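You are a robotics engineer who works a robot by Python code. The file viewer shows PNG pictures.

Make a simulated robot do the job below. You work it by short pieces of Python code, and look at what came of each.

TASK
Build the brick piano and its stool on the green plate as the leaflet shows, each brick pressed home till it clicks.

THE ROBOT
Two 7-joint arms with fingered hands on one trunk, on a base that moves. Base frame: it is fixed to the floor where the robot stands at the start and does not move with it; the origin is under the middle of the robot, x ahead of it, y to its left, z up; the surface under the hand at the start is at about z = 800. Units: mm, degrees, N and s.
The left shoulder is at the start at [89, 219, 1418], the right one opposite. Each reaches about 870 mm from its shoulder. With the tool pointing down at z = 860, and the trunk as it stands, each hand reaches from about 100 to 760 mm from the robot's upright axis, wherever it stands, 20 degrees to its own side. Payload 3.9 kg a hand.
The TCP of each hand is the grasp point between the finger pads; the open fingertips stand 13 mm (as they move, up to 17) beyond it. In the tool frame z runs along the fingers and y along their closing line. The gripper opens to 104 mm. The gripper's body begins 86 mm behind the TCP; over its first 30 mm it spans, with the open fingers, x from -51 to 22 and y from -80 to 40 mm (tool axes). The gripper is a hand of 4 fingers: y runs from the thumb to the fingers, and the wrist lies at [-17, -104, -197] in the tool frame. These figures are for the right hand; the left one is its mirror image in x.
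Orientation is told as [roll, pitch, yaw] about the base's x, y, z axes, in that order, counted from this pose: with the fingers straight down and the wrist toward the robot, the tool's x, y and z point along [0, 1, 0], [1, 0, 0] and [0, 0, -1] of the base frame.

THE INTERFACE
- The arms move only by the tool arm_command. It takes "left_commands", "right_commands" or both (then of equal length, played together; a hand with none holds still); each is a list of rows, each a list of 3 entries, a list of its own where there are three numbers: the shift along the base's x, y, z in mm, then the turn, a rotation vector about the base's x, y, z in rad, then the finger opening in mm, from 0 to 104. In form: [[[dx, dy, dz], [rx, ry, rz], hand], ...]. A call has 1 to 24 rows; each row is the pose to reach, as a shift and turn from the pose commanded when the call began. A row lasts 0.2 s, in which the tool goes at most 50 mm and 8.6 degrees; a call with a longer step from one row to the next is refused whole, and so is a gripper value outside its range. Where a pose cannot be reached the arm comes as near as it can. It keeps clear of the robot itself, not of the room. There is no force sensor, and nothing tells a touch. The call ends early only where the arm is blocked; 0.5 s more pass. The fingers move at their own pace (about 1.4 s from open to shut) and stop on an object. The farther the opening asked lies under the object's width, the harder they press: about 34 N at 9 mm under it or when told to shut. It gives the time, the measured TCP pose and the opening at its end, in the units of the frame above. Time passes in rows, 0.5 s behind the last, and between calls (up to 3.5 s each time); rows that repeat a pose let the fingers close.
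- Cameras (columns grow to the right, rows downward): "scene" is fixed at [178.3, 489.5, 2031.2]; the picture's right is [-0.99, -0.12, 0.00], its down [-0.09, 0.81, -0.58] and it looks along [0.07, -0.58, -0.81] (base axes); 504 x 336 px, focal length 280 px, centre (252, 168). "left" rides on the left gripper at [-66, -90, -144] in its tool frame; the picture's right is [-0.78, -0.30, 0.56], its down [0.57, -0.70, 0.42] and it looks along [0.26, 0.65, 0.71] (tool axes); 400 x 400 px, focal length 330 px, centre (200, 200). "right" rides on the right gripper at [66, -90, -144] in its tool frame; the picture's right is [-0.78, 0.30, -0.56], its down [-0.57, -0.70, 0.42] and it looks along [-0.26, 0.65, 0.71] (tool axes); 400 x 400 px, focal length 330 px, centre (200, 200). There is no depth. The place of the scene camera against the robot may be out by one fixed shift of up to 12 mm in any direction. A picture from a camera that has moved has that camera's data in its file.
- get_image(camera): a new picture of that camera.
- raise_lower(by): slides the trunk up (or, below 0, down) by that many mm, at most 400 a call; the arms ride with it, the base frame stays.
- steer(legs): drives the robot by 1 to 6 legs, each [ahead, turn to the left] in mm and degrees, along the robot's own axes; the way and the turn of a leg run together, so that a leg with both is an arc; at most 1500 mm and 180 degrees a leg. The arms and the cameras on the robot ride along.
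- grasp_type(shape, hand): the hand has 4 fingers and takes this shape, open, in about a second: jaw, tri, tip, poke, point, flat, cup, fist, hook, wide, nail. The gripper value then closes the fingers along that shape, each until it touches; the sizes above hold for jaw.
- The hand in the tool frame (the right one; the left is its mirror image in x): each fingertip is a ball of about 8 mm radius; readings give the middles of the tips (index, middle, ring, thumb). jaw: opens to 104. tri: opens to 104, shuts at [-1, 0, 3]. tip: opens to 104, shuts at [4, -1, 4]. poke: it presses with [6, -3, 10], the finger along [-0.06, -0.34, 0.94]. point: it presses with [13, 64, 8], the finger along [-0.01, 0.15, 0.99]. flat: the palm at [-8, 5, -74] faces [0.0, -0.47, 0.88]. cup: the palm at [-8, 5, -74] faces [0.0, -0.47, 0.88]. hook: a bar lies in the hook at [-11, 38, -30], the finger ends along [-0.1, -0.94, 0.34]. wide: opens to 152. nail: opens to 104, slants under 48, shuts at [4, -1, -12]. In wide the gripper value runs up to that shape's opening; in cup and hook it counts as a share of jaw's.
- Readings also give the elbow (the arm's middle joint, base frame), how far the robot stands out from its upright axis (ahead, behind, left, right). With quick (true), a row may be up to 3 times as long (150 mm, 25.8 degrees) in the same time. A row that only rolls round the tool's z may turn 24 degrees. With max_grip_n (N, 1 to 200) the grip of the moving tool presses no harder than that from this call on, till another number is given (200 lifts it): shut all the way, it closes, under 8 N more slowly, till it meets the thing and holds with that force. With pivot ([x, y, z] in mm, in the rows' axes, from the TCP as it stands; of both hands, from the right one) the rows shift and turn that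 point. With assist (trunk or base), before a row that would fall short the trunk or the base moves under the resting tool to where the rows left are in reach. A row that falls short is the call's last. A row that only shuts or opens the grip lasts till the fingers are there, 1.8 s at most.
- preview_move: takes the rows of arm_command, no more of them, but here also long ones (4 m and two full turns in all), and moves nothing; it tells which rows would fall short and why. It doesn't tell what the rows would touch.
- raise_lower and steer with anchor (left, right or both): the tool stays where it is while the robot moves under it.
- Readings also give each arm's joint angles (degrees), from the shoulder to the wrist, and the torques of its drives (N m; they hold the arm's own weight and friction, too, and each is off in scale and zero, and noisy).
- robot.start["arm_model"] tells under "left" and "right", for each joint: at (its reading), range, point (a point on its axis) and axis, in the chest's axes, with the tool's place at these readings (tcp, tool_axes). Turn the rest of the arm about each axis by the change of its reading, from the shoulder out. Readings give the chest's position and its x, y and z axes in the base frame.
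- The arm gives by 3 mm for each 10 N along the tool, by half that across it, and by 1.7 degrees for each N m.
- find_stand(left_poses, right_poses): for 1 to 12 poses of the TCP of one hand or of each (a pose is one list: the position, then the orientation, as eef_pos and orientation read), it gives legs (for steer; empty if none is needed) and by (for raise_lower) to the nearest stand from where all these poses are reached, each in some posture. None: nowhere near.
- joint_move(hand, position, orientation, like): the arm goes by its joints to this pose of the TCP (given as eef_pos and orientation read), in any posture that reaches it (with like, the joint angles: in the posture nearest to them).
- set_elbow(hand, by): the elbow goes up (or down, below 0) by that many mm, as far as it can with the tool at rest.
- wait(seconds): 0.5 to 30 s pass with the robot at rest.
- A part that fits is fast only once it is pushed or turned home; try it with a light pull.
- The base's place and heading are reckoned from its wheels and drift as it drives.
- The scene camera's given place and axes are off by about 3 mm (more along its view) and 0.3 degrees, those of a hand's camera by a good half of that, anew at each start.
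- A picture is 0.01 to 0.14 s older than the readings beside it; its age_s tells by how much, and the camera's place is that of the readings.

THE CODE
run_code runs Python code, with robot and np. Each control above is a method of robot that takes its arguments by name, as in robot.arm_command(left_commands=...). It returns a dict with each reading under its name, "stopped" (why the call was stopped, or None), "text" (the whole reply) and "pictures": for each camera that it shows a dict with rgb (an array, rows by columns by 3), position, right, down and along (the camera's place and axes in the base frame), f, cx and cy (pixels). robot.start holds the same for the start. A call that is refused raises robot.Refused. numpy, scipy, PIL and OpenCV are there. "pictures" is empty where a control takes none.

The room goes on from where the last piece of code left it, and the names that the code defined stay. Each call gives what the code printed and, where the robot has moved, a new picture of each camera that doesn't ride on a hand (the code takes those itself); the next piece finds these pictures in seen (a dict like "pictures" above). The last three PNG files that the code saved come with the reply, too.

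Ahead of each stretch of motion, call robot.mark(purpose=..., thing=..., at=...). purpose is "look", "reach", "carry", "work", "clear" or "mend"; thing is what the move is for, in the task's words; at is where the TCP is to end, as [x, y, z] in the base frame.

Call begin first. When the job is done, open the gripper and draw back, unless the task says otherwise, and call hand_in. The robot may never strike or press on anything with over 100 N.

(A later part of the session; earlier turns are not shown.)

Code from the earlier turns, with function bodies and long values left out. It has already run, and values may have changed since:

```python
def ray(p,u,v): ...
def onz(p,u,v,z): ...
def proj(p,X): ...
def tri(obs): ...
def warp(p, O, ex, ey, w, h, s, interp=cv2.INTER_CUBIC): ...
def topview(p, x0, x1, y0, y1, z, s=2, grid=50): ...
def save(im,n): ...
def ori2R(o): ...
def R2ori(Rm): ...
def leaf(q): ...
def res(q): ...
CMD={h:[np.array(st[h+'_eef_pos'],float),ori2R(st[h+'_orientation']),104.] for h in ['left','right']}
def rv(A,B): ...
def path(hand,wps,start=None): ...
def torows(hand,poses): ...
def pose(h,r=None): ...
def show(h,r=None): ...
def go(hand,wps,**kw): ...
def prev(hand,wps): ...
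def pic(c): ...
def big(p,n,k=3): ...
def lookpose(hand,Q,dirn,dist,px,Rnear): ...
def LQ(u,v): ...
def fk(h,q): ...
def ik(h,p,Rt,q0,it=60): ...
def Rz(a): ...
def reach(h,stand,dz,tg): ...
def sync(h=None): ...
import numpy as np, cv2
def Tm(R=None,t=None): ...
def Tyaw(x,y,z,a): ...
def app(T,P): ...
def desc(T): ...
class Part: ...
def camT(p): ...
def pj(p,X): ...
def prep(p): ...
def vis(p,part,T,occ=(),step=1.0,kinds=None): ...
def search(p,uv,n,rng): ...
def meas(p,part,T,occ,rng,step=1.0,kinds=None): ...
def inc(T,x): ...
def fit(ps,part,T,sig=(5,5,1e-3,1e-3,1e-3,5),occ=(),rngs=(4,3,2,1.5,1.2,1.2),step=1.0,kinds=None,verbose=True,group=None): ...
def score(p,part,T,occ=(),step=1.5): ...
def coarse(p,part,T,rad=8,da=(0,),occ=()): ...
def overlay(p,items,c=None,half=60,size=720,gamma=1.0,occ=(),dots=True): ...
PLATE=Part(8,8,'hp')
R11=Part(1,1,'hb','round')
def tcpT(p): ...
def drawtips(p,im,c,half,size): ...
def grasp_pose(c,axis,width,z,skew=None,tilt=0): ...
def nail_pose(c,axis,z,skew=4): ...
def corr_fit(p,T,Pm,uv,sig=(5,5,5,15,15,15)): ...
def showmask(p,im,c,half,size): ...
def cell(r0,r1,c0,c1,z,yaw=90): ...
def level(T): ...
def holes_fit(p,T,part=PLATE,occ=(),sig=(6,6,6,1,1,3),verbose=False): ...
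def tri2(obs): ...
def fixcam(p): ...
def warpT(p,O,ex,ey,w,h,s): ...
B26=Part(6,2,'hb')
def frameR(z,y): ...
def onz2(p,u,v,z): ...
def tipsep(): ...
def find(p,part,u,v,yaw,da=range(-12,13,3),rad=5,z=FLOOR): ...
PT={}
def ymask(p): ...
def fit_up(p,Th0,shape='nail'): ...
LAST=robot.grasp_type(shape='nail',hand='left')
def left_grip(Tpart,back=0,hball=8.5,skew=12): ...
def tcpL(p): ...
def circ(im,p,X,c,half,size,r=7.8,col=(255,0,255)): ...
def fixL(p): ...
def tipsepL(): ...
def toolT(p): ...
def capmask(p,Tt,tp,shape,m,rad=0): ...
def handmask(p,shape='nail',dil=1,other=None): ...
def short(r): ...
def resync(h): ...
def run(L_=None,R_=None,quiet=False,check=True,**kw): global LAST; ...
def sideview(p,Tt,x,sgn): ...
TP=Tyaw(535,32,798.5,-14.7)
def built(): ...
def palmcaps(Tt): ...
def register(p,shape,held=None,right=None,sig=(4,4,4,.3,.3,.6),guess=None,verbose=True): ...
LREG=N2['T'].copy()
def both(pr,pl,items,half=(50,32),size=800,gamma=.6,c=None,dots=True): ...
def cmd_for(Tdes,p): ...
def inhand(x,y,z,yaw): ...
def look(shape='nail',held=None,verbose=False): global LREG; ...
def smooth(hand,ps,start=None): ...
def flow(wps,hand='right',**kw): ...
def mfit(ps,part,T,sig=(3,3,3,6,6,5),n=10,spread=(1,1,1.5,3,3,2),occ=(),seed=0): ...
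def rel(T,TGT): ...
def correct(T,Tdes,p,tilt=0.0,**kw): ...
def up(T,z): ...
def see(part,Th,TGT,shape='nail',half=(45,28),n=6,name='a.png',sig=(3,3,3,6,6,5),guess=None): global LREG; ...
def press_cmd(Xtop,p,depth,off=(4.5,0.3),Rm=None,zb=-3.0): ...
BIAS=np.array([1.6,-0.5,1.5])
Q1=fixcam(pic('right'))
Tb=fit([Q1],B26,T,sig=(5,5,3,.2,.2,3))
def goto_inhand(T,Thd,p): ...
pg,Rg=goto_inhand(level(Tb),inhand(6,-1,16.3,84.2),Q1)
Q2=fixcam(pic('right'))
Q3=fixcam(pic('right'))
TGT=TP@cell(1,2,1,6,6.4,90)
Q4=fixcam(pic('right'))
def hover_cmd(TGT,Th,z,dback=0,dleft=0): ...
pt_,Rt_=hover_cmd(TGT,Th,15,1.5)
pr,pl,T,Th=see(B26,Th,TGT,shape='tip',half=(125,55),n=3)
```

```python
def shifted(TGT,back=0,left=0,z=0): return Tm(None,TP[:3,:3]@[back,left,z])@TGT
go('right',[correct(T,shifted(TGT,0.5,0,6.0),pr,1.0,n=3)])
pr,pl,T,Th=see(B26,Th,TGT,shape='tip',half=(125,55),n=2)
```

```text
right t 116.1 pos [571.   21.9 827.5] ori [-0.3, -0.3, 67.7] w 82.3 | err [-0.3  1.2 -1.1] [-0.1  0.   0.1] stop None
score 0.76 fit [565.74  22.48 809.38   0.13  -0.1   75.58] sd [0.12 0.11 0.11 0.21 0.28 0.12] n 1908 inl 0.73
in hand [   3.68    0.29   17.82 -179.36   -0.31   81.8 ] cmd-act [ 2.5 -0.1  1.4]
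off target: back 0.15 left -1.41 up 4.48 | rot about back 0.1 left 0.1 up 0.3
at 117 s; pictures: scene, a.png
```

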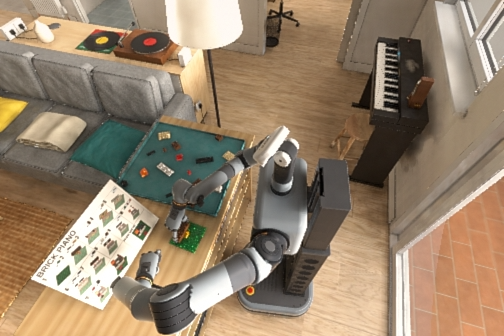

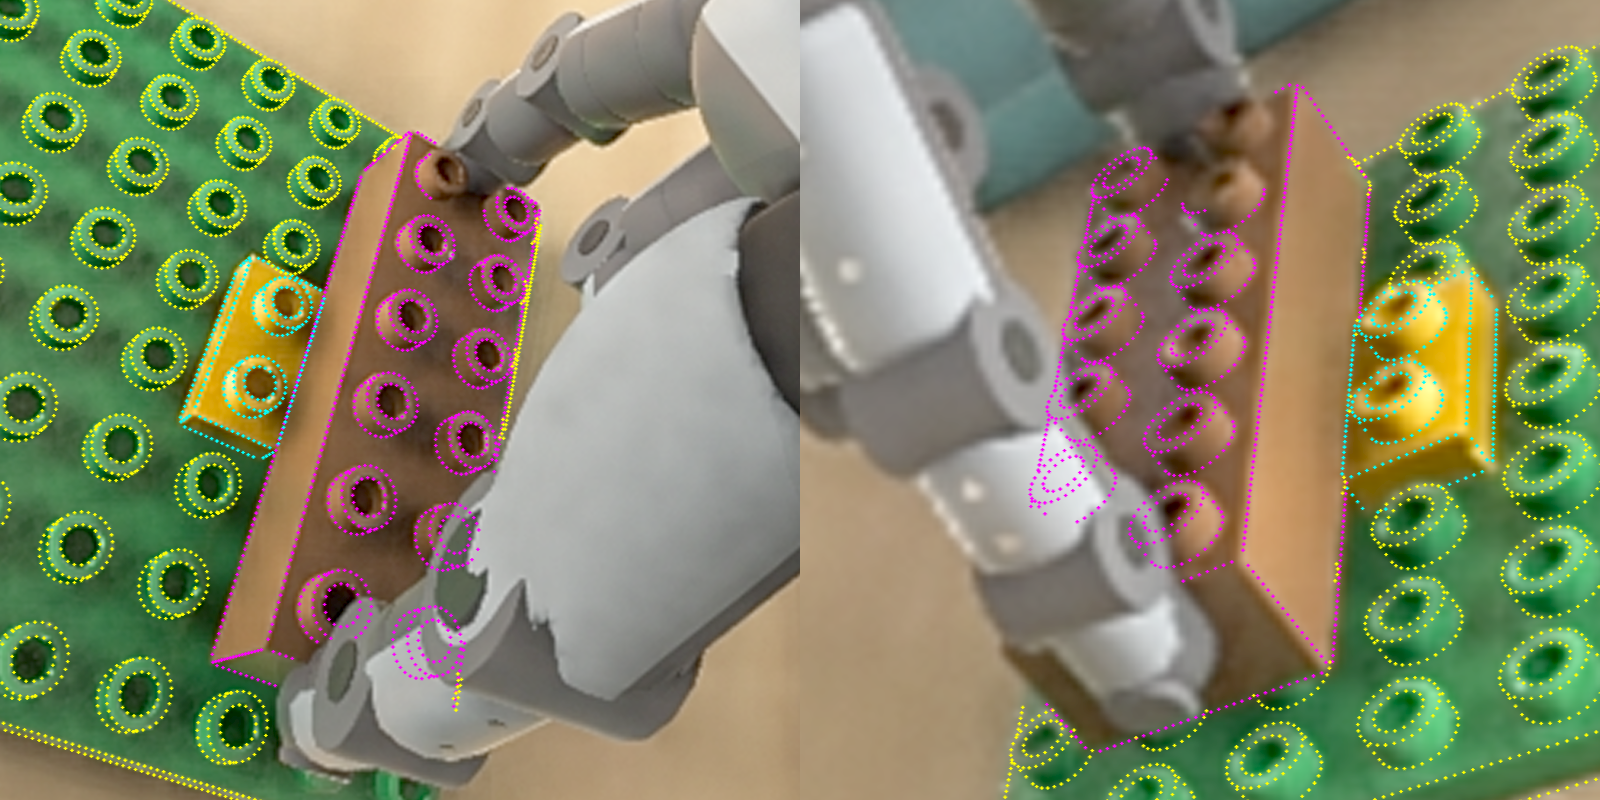

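```python
robot.mark(purpose='work',thing='brown 2x6 brick',at=[571,23,822])
w1=correct(T,shifted(TGT,0,0,4.8),pr,1.0); w2=correct(T,shifted(TGT,0,0,1.0),pr,1.0,n=2)
go('right',[w1,w2]); print(LAST['right_joint torques'])
pr,pl,T,Th=see(B26,Th,TGT,shape='tip',half=(125,55),n=2)
```

```text
right t 117.4 pos [572.5  22.6 827.2] ori [-0.4, -0.5, 67.7] w 82.3 | err [1.  0.5 2. ] [ 0.1 -0.1  0.4] stop None
[8.47, 1.14, 4.02, 4.8, -0.66, 0.23, -0.24]
score 0.78 fit [565.92  23.79 808.32   0.96  -0.11  75.29] sd [0.12 0.11 0.11 0.21 0.29 0.12] n 1863 inl 0.74
in hand [   3.93    0.4    17.63 -178.45   -0.3    81.76] cmd-act [ 2.3  0.3 -0.8]
off target: back -0.01 left -0.09 up 3.42 | rot about back 0.1 left 1.0 up -0.0
at 118 s; pictures: scene, a.png
```

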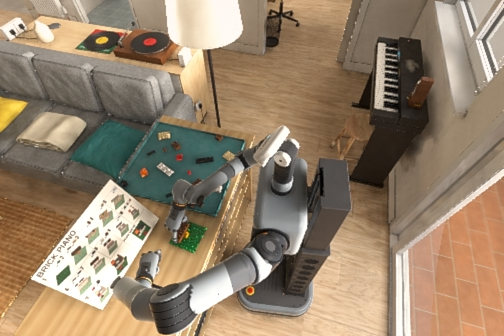

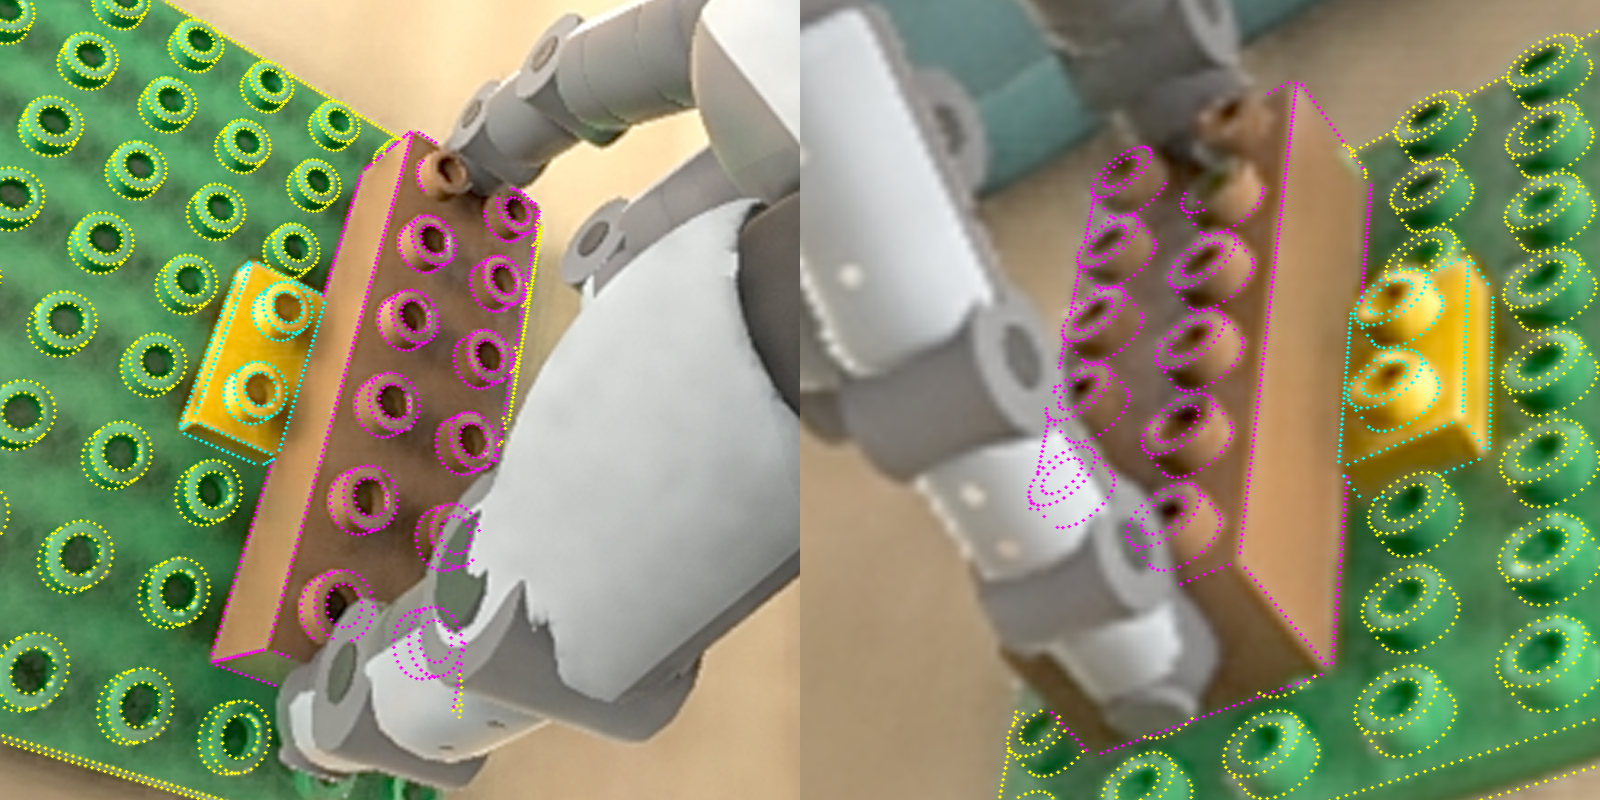

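```python
import inspect
pr,pl,T,Th=see(B26,Th,TGT,half=(70,50))
ps=pic('scene'); save(big(ps['rgb'],3) if False else ps['rgb'],'s.png')
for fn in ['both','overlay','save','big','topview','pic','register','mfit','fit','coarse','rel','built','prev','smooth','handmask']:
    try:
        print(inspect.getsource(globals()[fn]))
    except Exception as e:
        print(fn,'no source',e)
```

```text
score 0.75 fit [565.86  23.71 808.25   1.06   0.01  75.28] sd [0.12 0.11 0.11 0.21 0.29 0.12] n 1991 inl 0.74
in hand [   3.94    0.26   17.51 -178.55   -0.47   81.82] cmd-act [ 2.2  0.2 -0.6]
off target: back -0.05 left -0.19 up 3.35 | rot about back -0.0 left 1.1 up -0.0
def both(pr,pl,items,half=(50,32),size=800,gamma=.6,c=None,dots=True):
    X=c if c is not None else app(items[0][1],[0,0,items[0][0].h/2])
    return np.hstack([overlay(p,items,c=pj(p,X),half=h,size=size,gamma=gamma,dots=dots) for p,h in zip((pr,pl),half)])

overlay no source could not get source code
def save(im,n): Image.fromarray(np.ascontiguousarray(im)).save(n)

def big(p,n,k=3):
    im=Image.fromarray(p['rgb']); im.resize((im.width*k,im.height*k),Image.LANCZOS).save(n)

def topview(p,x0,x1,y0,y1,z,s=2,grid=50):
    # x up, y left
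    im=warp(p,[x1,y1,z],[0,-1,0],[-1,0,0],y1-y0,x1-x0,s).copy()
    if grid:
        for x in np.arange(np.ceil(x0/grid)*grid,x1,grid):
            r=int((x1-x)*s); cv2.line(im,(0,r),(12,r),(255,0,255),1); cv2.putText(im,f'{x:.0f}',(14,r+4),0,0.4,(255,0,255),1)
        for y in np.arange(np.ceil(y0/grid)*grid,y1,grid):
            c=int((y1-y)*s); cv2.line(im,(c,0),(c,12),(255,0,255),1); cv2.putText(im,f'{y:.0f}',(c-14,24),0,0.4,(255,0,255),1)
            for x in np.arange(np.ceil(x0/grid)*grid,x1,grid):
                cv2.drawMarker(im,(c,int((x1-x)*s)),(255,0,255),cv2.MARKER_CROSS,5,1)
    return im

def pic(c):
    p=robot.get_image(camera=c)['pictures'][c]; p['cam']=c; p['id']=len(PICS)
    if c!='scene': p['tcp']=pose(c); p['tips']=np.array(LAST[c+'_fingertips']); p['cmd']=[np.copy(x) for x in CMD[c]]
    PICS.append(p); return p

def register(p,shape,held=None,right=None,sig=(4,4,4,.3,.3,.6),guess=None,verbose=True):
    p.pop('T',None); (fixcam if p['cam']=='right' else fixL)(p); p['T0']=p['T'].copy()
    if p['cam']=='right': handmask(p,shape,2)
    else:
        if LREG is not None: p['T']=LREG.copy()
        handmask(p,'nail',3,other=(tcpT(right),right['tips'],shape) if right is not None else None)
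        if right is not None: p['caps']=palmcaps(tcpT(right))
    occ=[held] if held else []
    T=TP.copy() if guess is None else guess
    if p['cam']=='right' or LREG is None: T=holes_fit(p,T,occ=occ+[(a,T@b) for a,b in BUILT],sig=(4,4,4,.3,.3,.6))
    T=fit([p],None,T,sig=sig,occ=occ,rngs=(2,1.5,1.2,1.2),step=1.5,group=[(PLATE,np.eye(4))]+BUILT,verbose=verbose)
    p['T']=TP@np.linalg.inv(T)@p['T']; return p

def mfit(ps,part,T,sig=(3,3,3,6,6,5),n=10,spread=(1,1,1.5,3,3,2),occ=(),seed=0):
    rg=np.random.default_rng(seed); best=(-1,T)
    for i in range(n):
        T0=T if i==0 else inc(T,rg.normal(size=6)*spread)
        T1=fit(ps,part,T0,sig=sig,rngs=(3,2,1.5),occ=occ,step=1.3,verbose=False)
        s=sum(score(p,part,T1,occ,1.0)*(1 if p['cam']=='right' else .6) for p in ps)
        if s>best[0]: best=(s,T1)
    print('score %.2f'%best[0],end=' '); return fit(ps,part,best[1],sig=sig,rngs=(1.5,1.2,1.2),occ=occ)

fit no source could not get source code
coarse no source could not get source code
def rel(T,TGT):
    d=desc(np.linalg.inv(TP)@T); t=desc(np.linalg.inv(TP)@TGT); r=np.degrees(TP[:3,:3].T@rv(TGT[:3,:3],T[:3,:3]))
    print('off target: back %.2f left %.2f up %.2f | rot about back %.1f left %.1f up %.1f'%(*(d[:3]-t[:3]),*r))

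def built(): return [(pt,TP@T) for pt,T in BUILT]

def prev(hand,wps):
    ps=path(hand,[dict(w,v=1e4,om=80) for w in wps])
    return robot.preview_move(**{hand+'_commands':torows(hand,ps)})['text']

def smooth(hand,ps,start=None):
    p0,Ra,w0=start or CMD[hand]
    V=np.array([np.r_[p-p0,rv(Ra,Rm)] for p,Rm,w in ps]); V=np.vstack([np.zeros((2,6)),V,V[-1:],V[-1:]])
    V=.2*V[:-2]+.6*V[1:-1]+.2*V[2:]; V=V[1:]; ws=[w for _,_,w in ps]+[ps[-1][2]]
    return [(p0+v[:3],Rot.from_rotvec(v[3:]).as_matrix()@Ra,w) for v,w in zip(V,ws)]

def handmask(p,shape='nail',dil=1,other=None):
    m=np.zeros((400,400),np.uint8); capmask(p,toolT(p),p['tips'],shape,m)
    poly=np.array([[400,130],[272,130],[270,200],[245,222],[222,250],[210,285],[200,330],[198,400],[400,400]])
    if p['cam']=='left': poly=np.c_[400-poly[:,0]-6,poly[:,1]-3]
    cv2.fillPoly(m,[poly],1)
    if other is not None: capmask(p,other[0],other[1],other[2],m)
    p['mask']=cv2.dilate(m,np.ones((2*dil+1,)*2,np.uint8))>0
at 122 s; pictures: a.png, s.png
```

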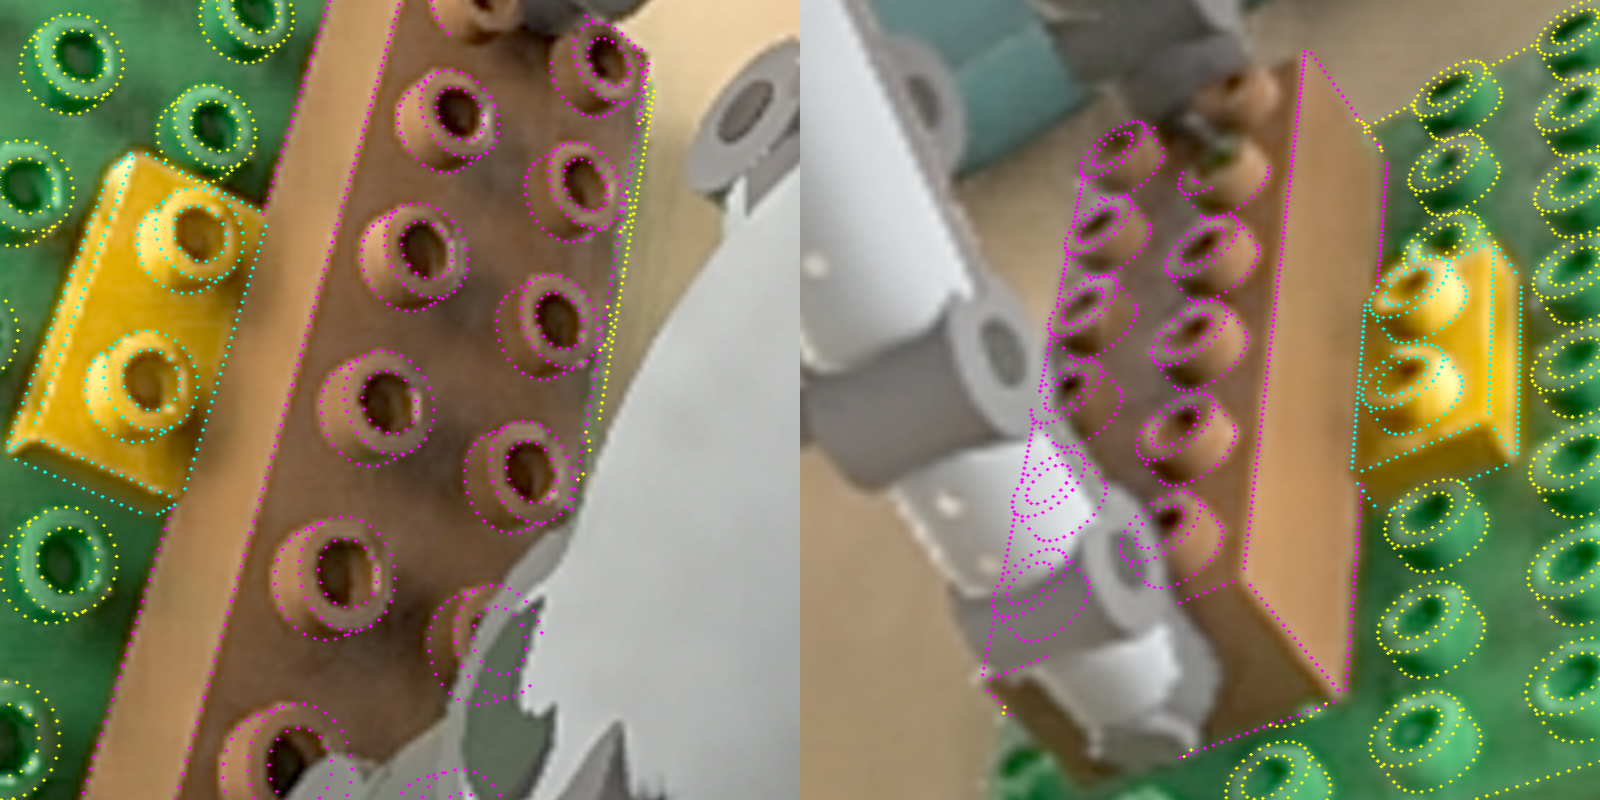

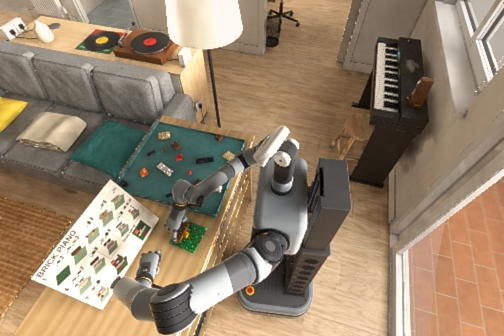

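```python
p0=CMD['right'][0].copy(); Rm=CMD['right'][1]
robot.mark(purpose='clear',thing='brown 2x6 brick',at=list(p0+[0,0,27]))
go('right',[dict(w=104),dict(p=p0+[0,0,27],v=14)])
Xtop=app(TGT,[0,0,19.2+4.1])
pc=press_cmd(Xtop,pr,10,Rm=Rm)
print(Xtop,pc,p0)
robot.mark(purpose='work',thing='brown 2x6 brick',at=list(pc))
go('right',[dict(w=0)],max_grip_n=15)
pr,pl=look()
T=mfit([pr,pl],B26,T,n=4,occ=built()); rel(T,TGT)
save(both(pr,pl,[(B26,T)]+built()+[(PLATE,TP)],half=(110,70)),'a.png')
print(tipsep())
```

```text
right t 128.3 pos [571.   22.1 852.5] ori [-0.4, -0.2, 67.5] w 99.1 | err [-0.5  0.   0.3] [-0.1  0.1  0.2] stop None
[565.95256809  23.87974577 828.2       ] [571.61561079  21.37851611 816.72901299] [571.47656533  22.07175151 825.16002918]
right t 132.3 pos [571.   22.2 852.5] ori [-0.4, -0.2, 67.6] w 0.0 | err [-0.5  0.1  0.3] [-0.1  0.1  0.3] stop None
tool [568.22  21.53 851.23 179.53   0.63 157.08] cmd-act [3.3 0.5 0.9]
score 0.89 fit [565.93  23.72 808.45   0.64  -0.01  75.2 ] sd [0.12 0.09 0.1  0.18 0.3  0.11] n 1870 inl 0.79
off target: back 0.02 left -0.16 up 3.55 | rot about back 0.0 left 0.6 up -0.1
(array([  7.5,   3.9, -11.7]), array([  1.4,  -8.4, -11.4]), np.float64(13.7), array([-11.1,  -2.3, -45.4]))
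at 133 s; pictures: scene, a.png
```

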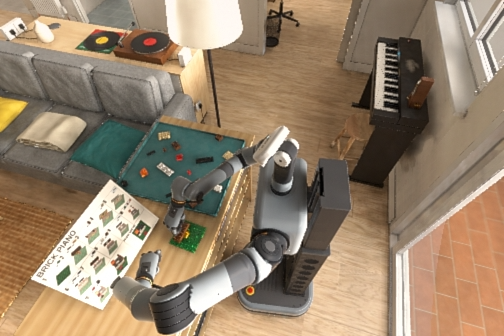

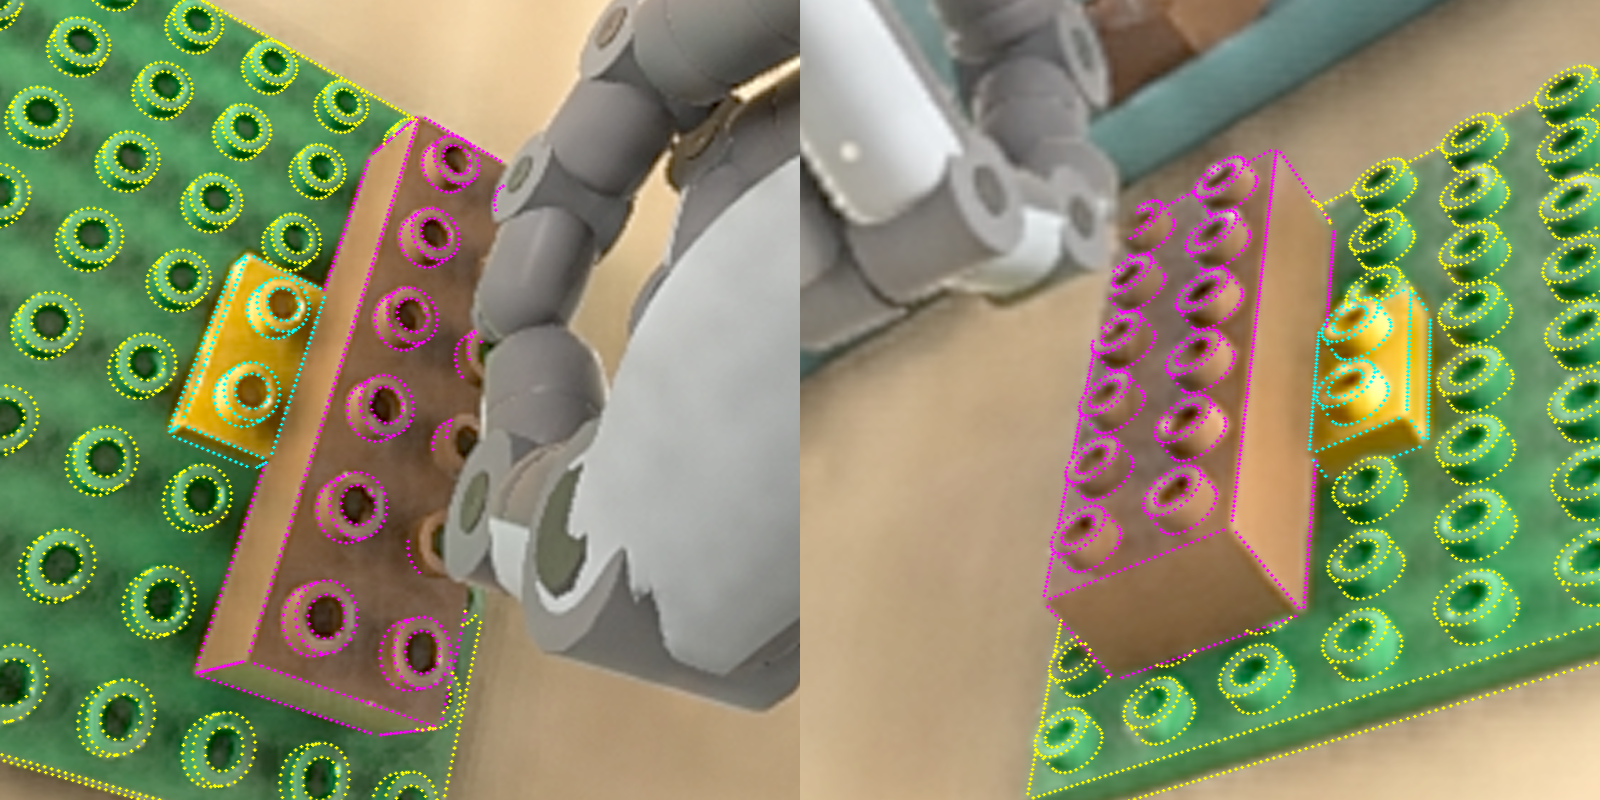

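```python
def press_at(Xtop,p,depth,off=(4.5,0.3),zb=-3.0):
    Ta=tcpT(p); cur=app(Ta,[off[0],off[1],zb]); return p['cmd'][0]+(np.asarray(Xtop)-cur)-[0,0,depth]
pc=press_at(Xtop,pr,12); print(pc)
go('right',[dict(p=pc+[0,0,18]),dict(p=pc,v=6)])
pr,pl=look()
T=mfit([pr,pl],B26,T,n=4,occ=built()); rel(T,TGT)
save(both(pr,pl,[(B26,T)]+built()+[(PLATE,TP)],half=(110,70)),'a.png')
print(tipsep())
```

```text
[573.28128091  22.39980279 814.18180844]
right t 136.1 pos [573.7  22.6 826.2] ori [-0.8, -0.7, 67.5] w 0.0 | err [ 0.4  0.2 12. ] [ 0.2 -0.5  0.2] stop None
tool [571.12  21.98 824.83 179.08   0.98 156.98] cmd-act [  2.2   0.4 -10.7]
score 0.74 fit [566.18  24.01 807.6    1.4   -0.56  75.35] sd [0.15 0.11 0.16 0.22 0.34 0.13] n 1312 inl 0.74
off target: back 0.19 left 0.18 up 2.70 | rot about back 0.6 left 1.4 up 0.1
(array([  7.7,   0.9, -14. ]), array([ -1.5,  -6.7, -15. ]), np.float64(12.0), array([-11.2,  -2.1, -56.8]))
at 137 s; pictures: scene, a.png
```

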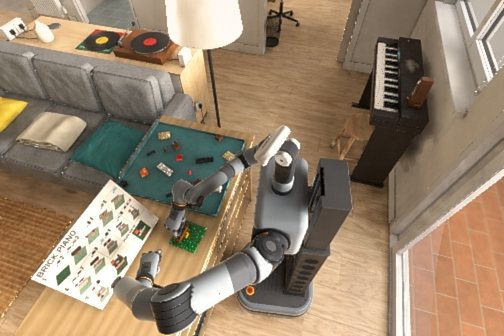

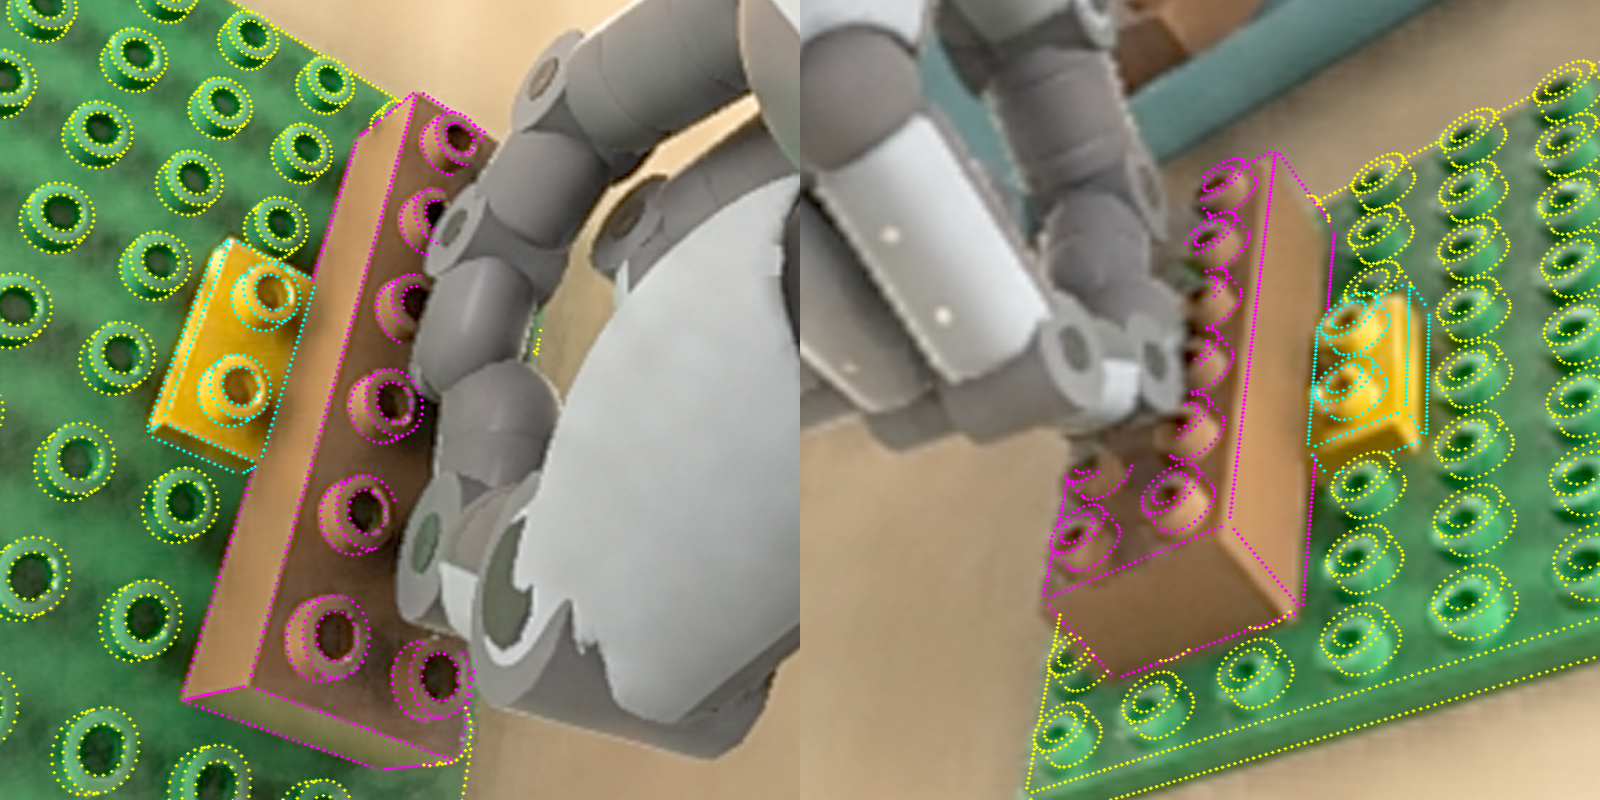

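```python
pc=CMD['right'][0]+[-0.5,0,-6]
robot.mark(purpose='work',thing='brown 2x6 brick',at=list(pc))
go('right',[dict(p=pc,v=3)])
pr,pl=look()
T=mfit([pr,pl],B26,T,n=6,occ=built()); rel(T,TGT)
save(both(pr,pl,[(B26,T)]+built()+[(PLATE,TP)],half=(110,70)),'a.png')
print(tipsep()); print(LAST['text'][:1500])
```

```text
right t 137.6 pos [573.   22.2 822.5] ori [-0.9, -0.9, 67.5] w 0.0 | err [ 0.2 -0.2 14.3] [ 0.3 -0.7  0.2] stop None
tool [571.08  22.36 821.75 179.     1.05 156.99] cmd-act [  1.7   0.  -13.6]
score 0.65 fit [564.63  23.59 808.65   0.98  -0.47  75.4 ] sd [0.16 0.15 0.21 0.29 0.35 0.15] n 1192 inl 0.72
off target: back -1.21 left -0.62 up 3.75 | rot about back 0.5 left 1.0 up 0.1
(array([  7.7,   0.9, -14. ]), array([ -0.8,  -8. , -15.9]), np.float64(12.5), array([-11.2,  -2.1, -56.8]))
time: 137.6
left_eef_pos: [608.3, 180.3, 882.9]
left_orientation: [2.5, -20.7, -77.3]
left_width: 0.0
left_shape: nail
left_fingertips: [[-6.8, 2.7, -13.0], [10.9, -3.4, -50.6], [30.2, -5.8, -59.2], [0.9, -5.4, -15.0]]
left_joint angles: [111.6, 66.4, -144.3, 96.0, -147.0, -42.6, -127.8]
left_joint torques: [14.67, 2.83, 4.38, -2.93, 0.33, -0.63, 0.06]
left_elbow: [383.8, 399.5, 1309.1]
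right_eef_pos: [573.0, 22.2, 822.5]
right_orientation: [-0.9, -0.9, 67.5]
right_width: 0.0
right_shape: nail
right_fingertips: [[7.7, 0.9, -14.0], [-11.2, -2.1, -56.8], [-30.5, -3.8, -64.4], [-0.8, -8.0, -15.9]]
right_joint angles: [24.5, 28.8, -44.7, 115.3, 43.3, -69.7, -7.0]
right_joint torques: [1.15, 3.06, -3.27, -0.6, 0.52, -1.25, -0.31]
right_elbow: [312.7, -337.8, 938.6]
right joints allow a turn about the tool's z of: [100.0, -190.0]
trunk travel left (down, up): [-622.0, 318.0]
robot x, y, heading: [98.0, -0.8, 0.1]
stands out: [576.0, 235.0, 472.0, 408.0]
chest position: [94.5, -0.2, 1170.2]
chest axes: [[1.0, -0.0015, 0.0024], [0.0015, 1.0, 0.0004], [-0.0024, -0.0004, 1.0]]
at 138 s; pictures: scene, a.png
```

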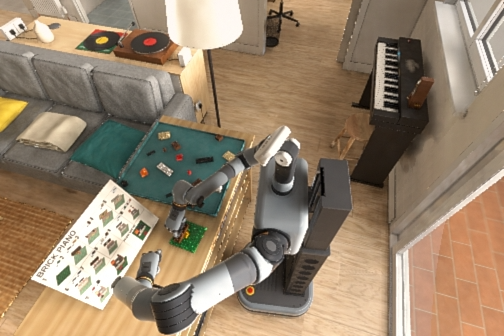

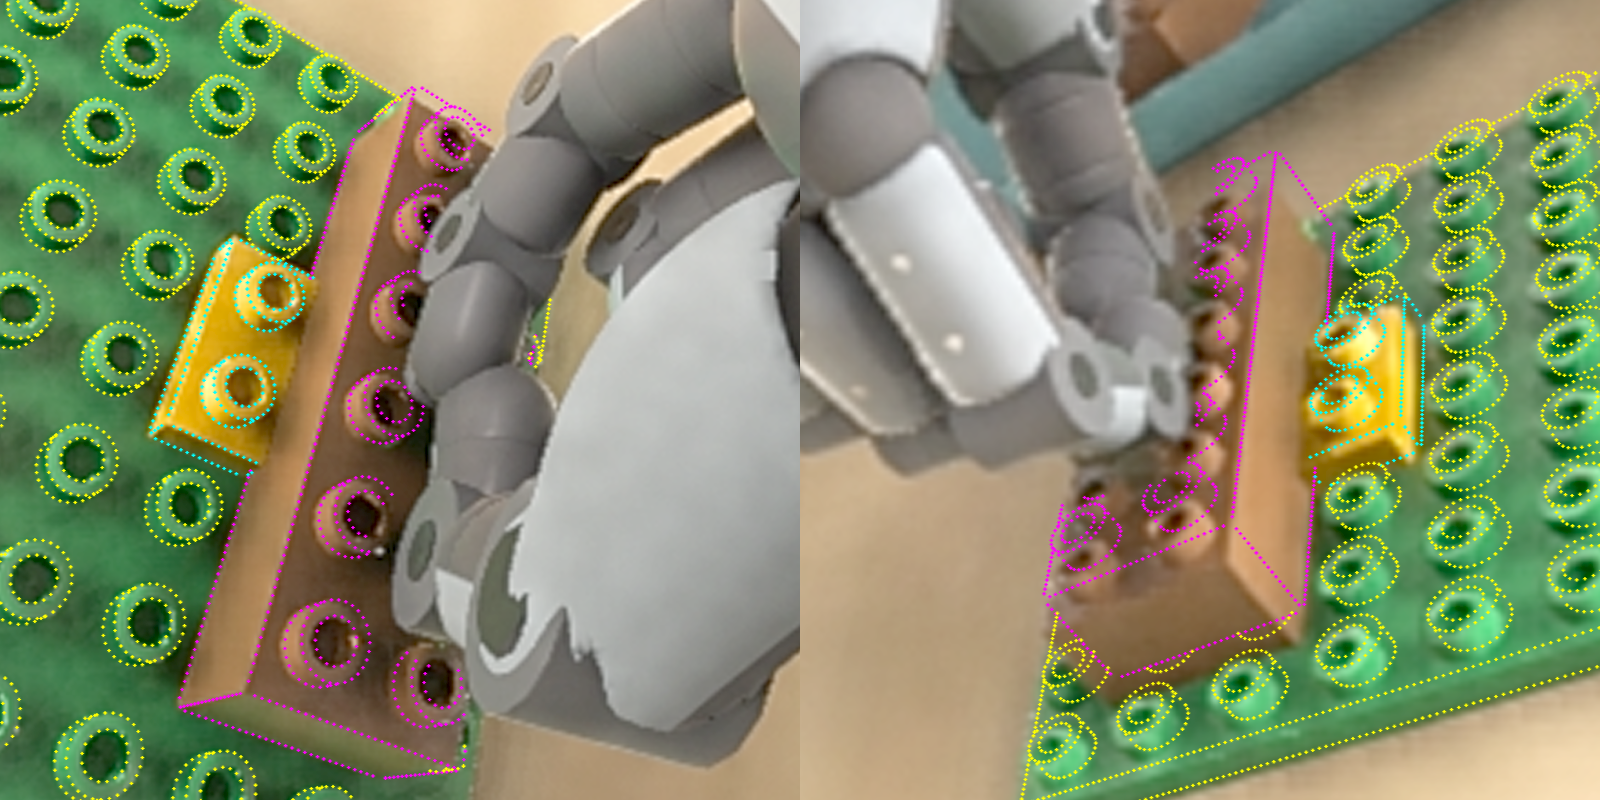

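```python
def seat(part,TGT,shape='nail',half=(110,70),zs=(0,1.2,2.4,3.6),name='a.png'):
    global LREG
    pr=pic('right'); pl=pic('left')
    register(pr,shape,held=(part,up(TGT,1.5)),verbose=False)
    keep=LREG; best=None
    for L in (keep,None):
        LREG=L; q=dict(pl); register(q,shape,held=(part,up(TGT,1.5)),right=pr,sig=(3,3,3,.3,.3,.4),verbose=False)
        s=score(q,PLATE,TP,built()+[(part,up(TGT,1.5))],1.0)
        if best is None or s>best[0]: best=(s,q)
    pl=best[1]; LREG=pl['T'].copy()
    bb=None
    for z in zs:
        T=fit([pr,pl],part,up(TGT,z),sig=(.5,.5,3,3,3,.7),rngs=(2,1.5,1.2),occ=built(),verbose=False)
        s=sum(score(p,part,T,built(),1.0) for p in (pr,pl))
        if bb is None or s>bb[0]: bb=(s,T)
    T=bb[1]; print('score %.2f'%bb[0],'tool',desc(tcpT(pr)),'cmd-act',(CMD['right'][0]-tcpT(pr)[:3,3]).round(1)); rel(T,TGT)
    save(both(pr,pl,[(part,T)]+built()+[(PLATE,TP)],half=half),name); return pr,pl,T
pr,pl,T=seat(B26,TGT)
```

```text
score 1.15 tool [571.04  22.33 821.78 178.98   1.15 156.95] cmd-act [  1.7   0.1 -13.6]
off target: back 0.13 left 0.04 up 0.09 | rot about back 0.2 left 1.2 up -0.0
at 140 s; pictures: a.png
```

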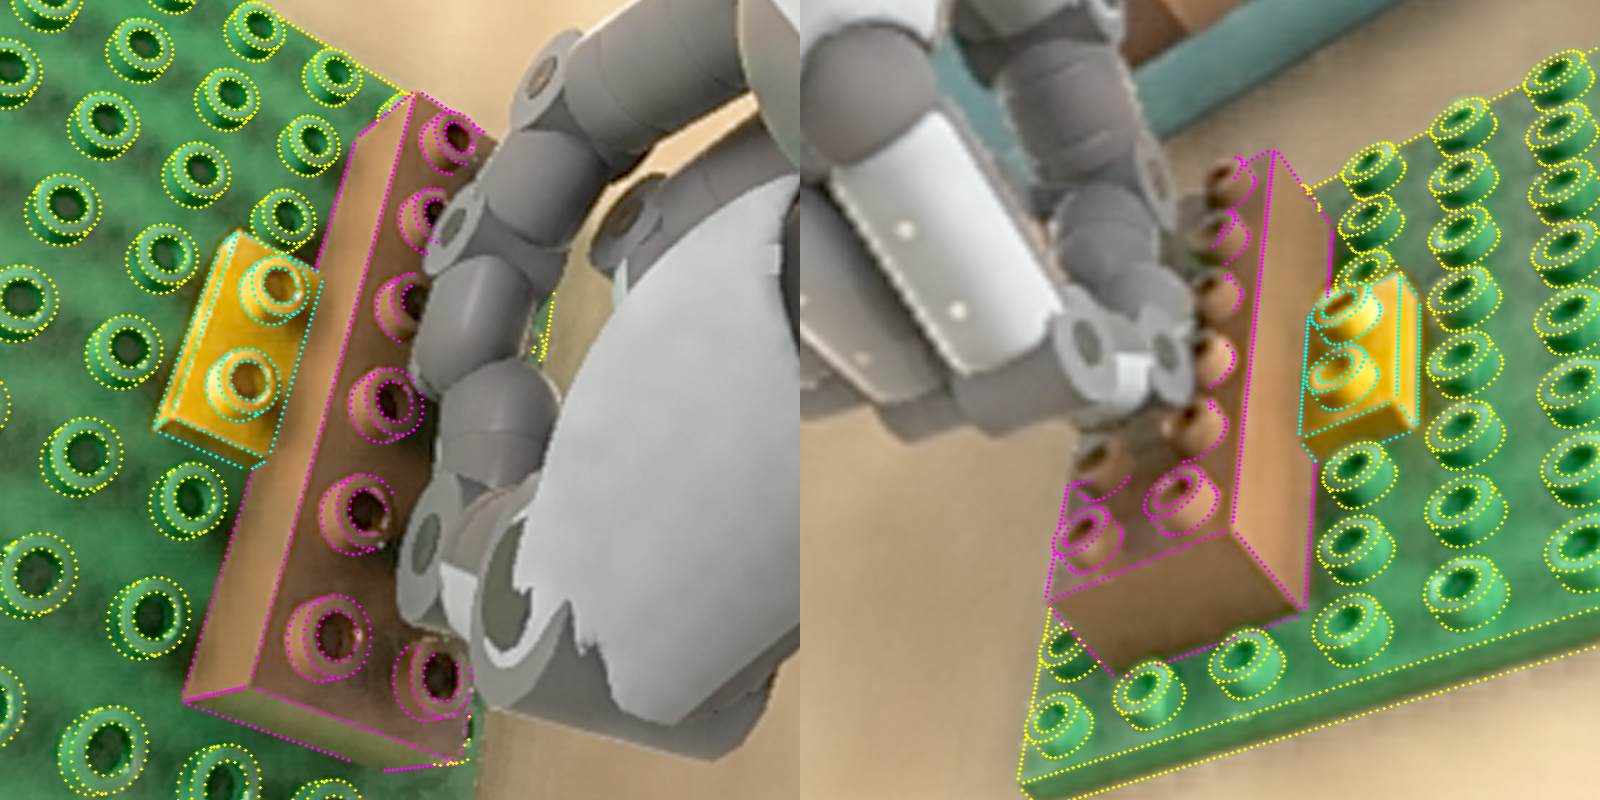

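```python
pc=CMD['right'][0]+[-4,-14,62]
robot.mark(purpose='clear',thing='brown 2x6 brick',at=list(pc))
go('right',[dict(p=CMD['right'][0]+[0,0,26],v=26),dict(p=pc)])
pr,pl,T=seat(B26,TGT)
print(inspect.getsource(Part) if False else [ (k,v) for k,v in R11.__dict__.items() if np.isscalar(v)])
print({k:desc(v[1]) for k,v in PT.items()})
```

```text
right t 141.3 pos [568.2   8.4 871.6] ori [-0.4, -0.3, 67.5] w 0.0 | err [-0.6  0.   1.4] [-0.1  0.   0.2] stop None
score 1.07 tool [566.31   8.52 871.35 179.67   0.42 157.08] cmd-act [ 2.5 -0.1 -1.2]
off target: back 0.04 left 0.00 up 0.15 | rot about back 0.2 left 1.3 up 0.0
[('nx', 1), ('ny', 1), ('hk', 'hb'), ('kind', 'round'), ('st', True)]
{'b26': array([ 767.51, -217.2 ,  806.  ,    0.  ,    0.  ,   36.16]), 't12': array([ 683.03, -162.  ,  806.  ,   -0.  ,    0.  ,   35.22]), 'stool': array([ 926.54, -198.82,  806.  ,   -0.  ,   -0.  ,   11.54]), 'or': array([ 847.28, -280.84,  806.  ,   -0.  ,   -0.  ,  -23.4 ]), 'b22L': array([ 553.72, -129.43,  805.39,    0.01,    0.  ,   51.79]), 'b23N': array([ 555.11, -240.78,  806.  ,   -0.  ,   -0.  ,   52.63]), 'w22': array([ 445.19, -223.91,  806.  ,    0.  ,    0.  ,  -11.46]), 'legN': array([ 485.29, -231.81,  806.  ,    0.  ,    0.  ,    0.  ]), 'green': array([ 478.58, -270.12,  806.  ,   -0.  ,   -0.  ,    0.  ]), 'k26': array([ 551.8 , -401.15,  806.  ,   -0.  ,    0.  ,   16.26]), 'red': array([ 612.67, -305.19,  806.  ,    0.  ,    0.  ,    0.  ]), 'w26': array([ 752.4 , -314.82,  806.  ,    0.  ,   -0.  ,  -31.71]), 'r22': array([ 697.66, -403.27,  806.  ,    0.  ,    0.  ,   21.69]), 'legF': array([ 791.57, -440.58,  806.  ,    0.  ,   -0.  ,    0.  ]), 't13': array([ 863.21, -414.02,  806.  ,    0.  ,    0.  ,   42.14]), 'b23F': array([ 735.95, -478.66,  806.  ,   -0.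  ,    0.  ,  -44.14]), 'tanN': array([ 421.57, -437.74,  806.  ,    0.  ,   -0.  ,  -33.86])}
at 142 s; pictures: scene, a.png
```

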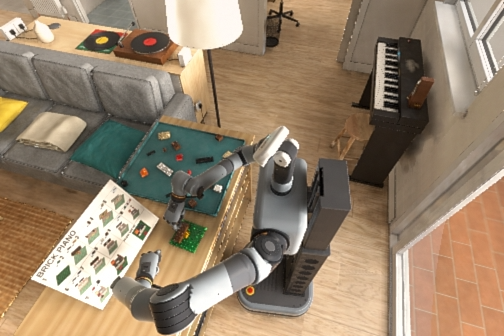

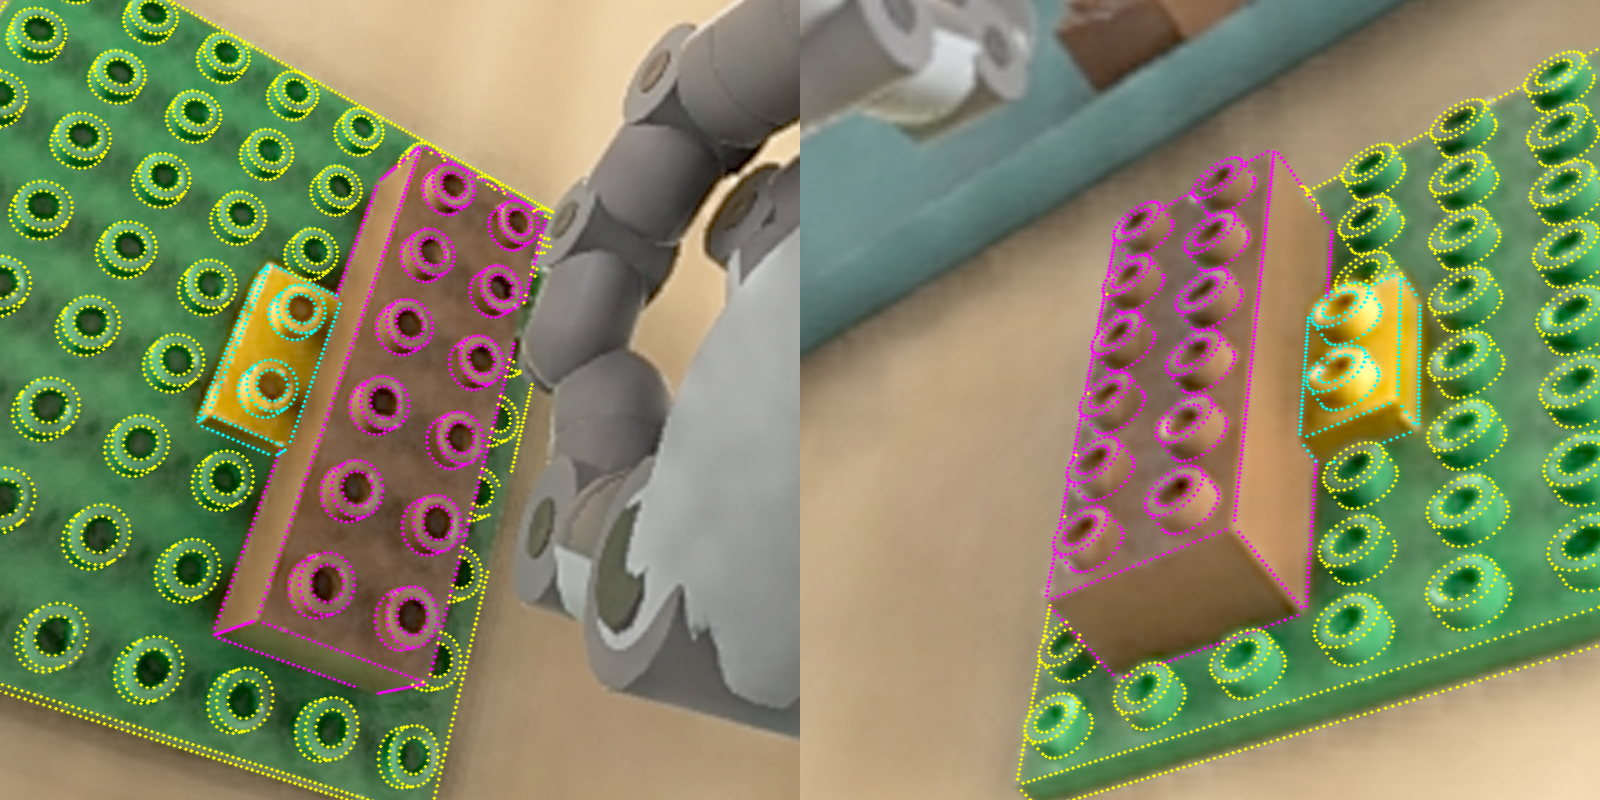

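```python
X=app(TGT,[30,0,8])
a=both(pr,pl,[(B26,TGT)]+built(),half=(45,40),c=X)
b=both(pr,pl,[(B26,TGT)],half=(45,40),c=X,dots=False)
save(np.vstack([a,b]),'a.png')
```

```text
at 142 s; pictures: a.png
```

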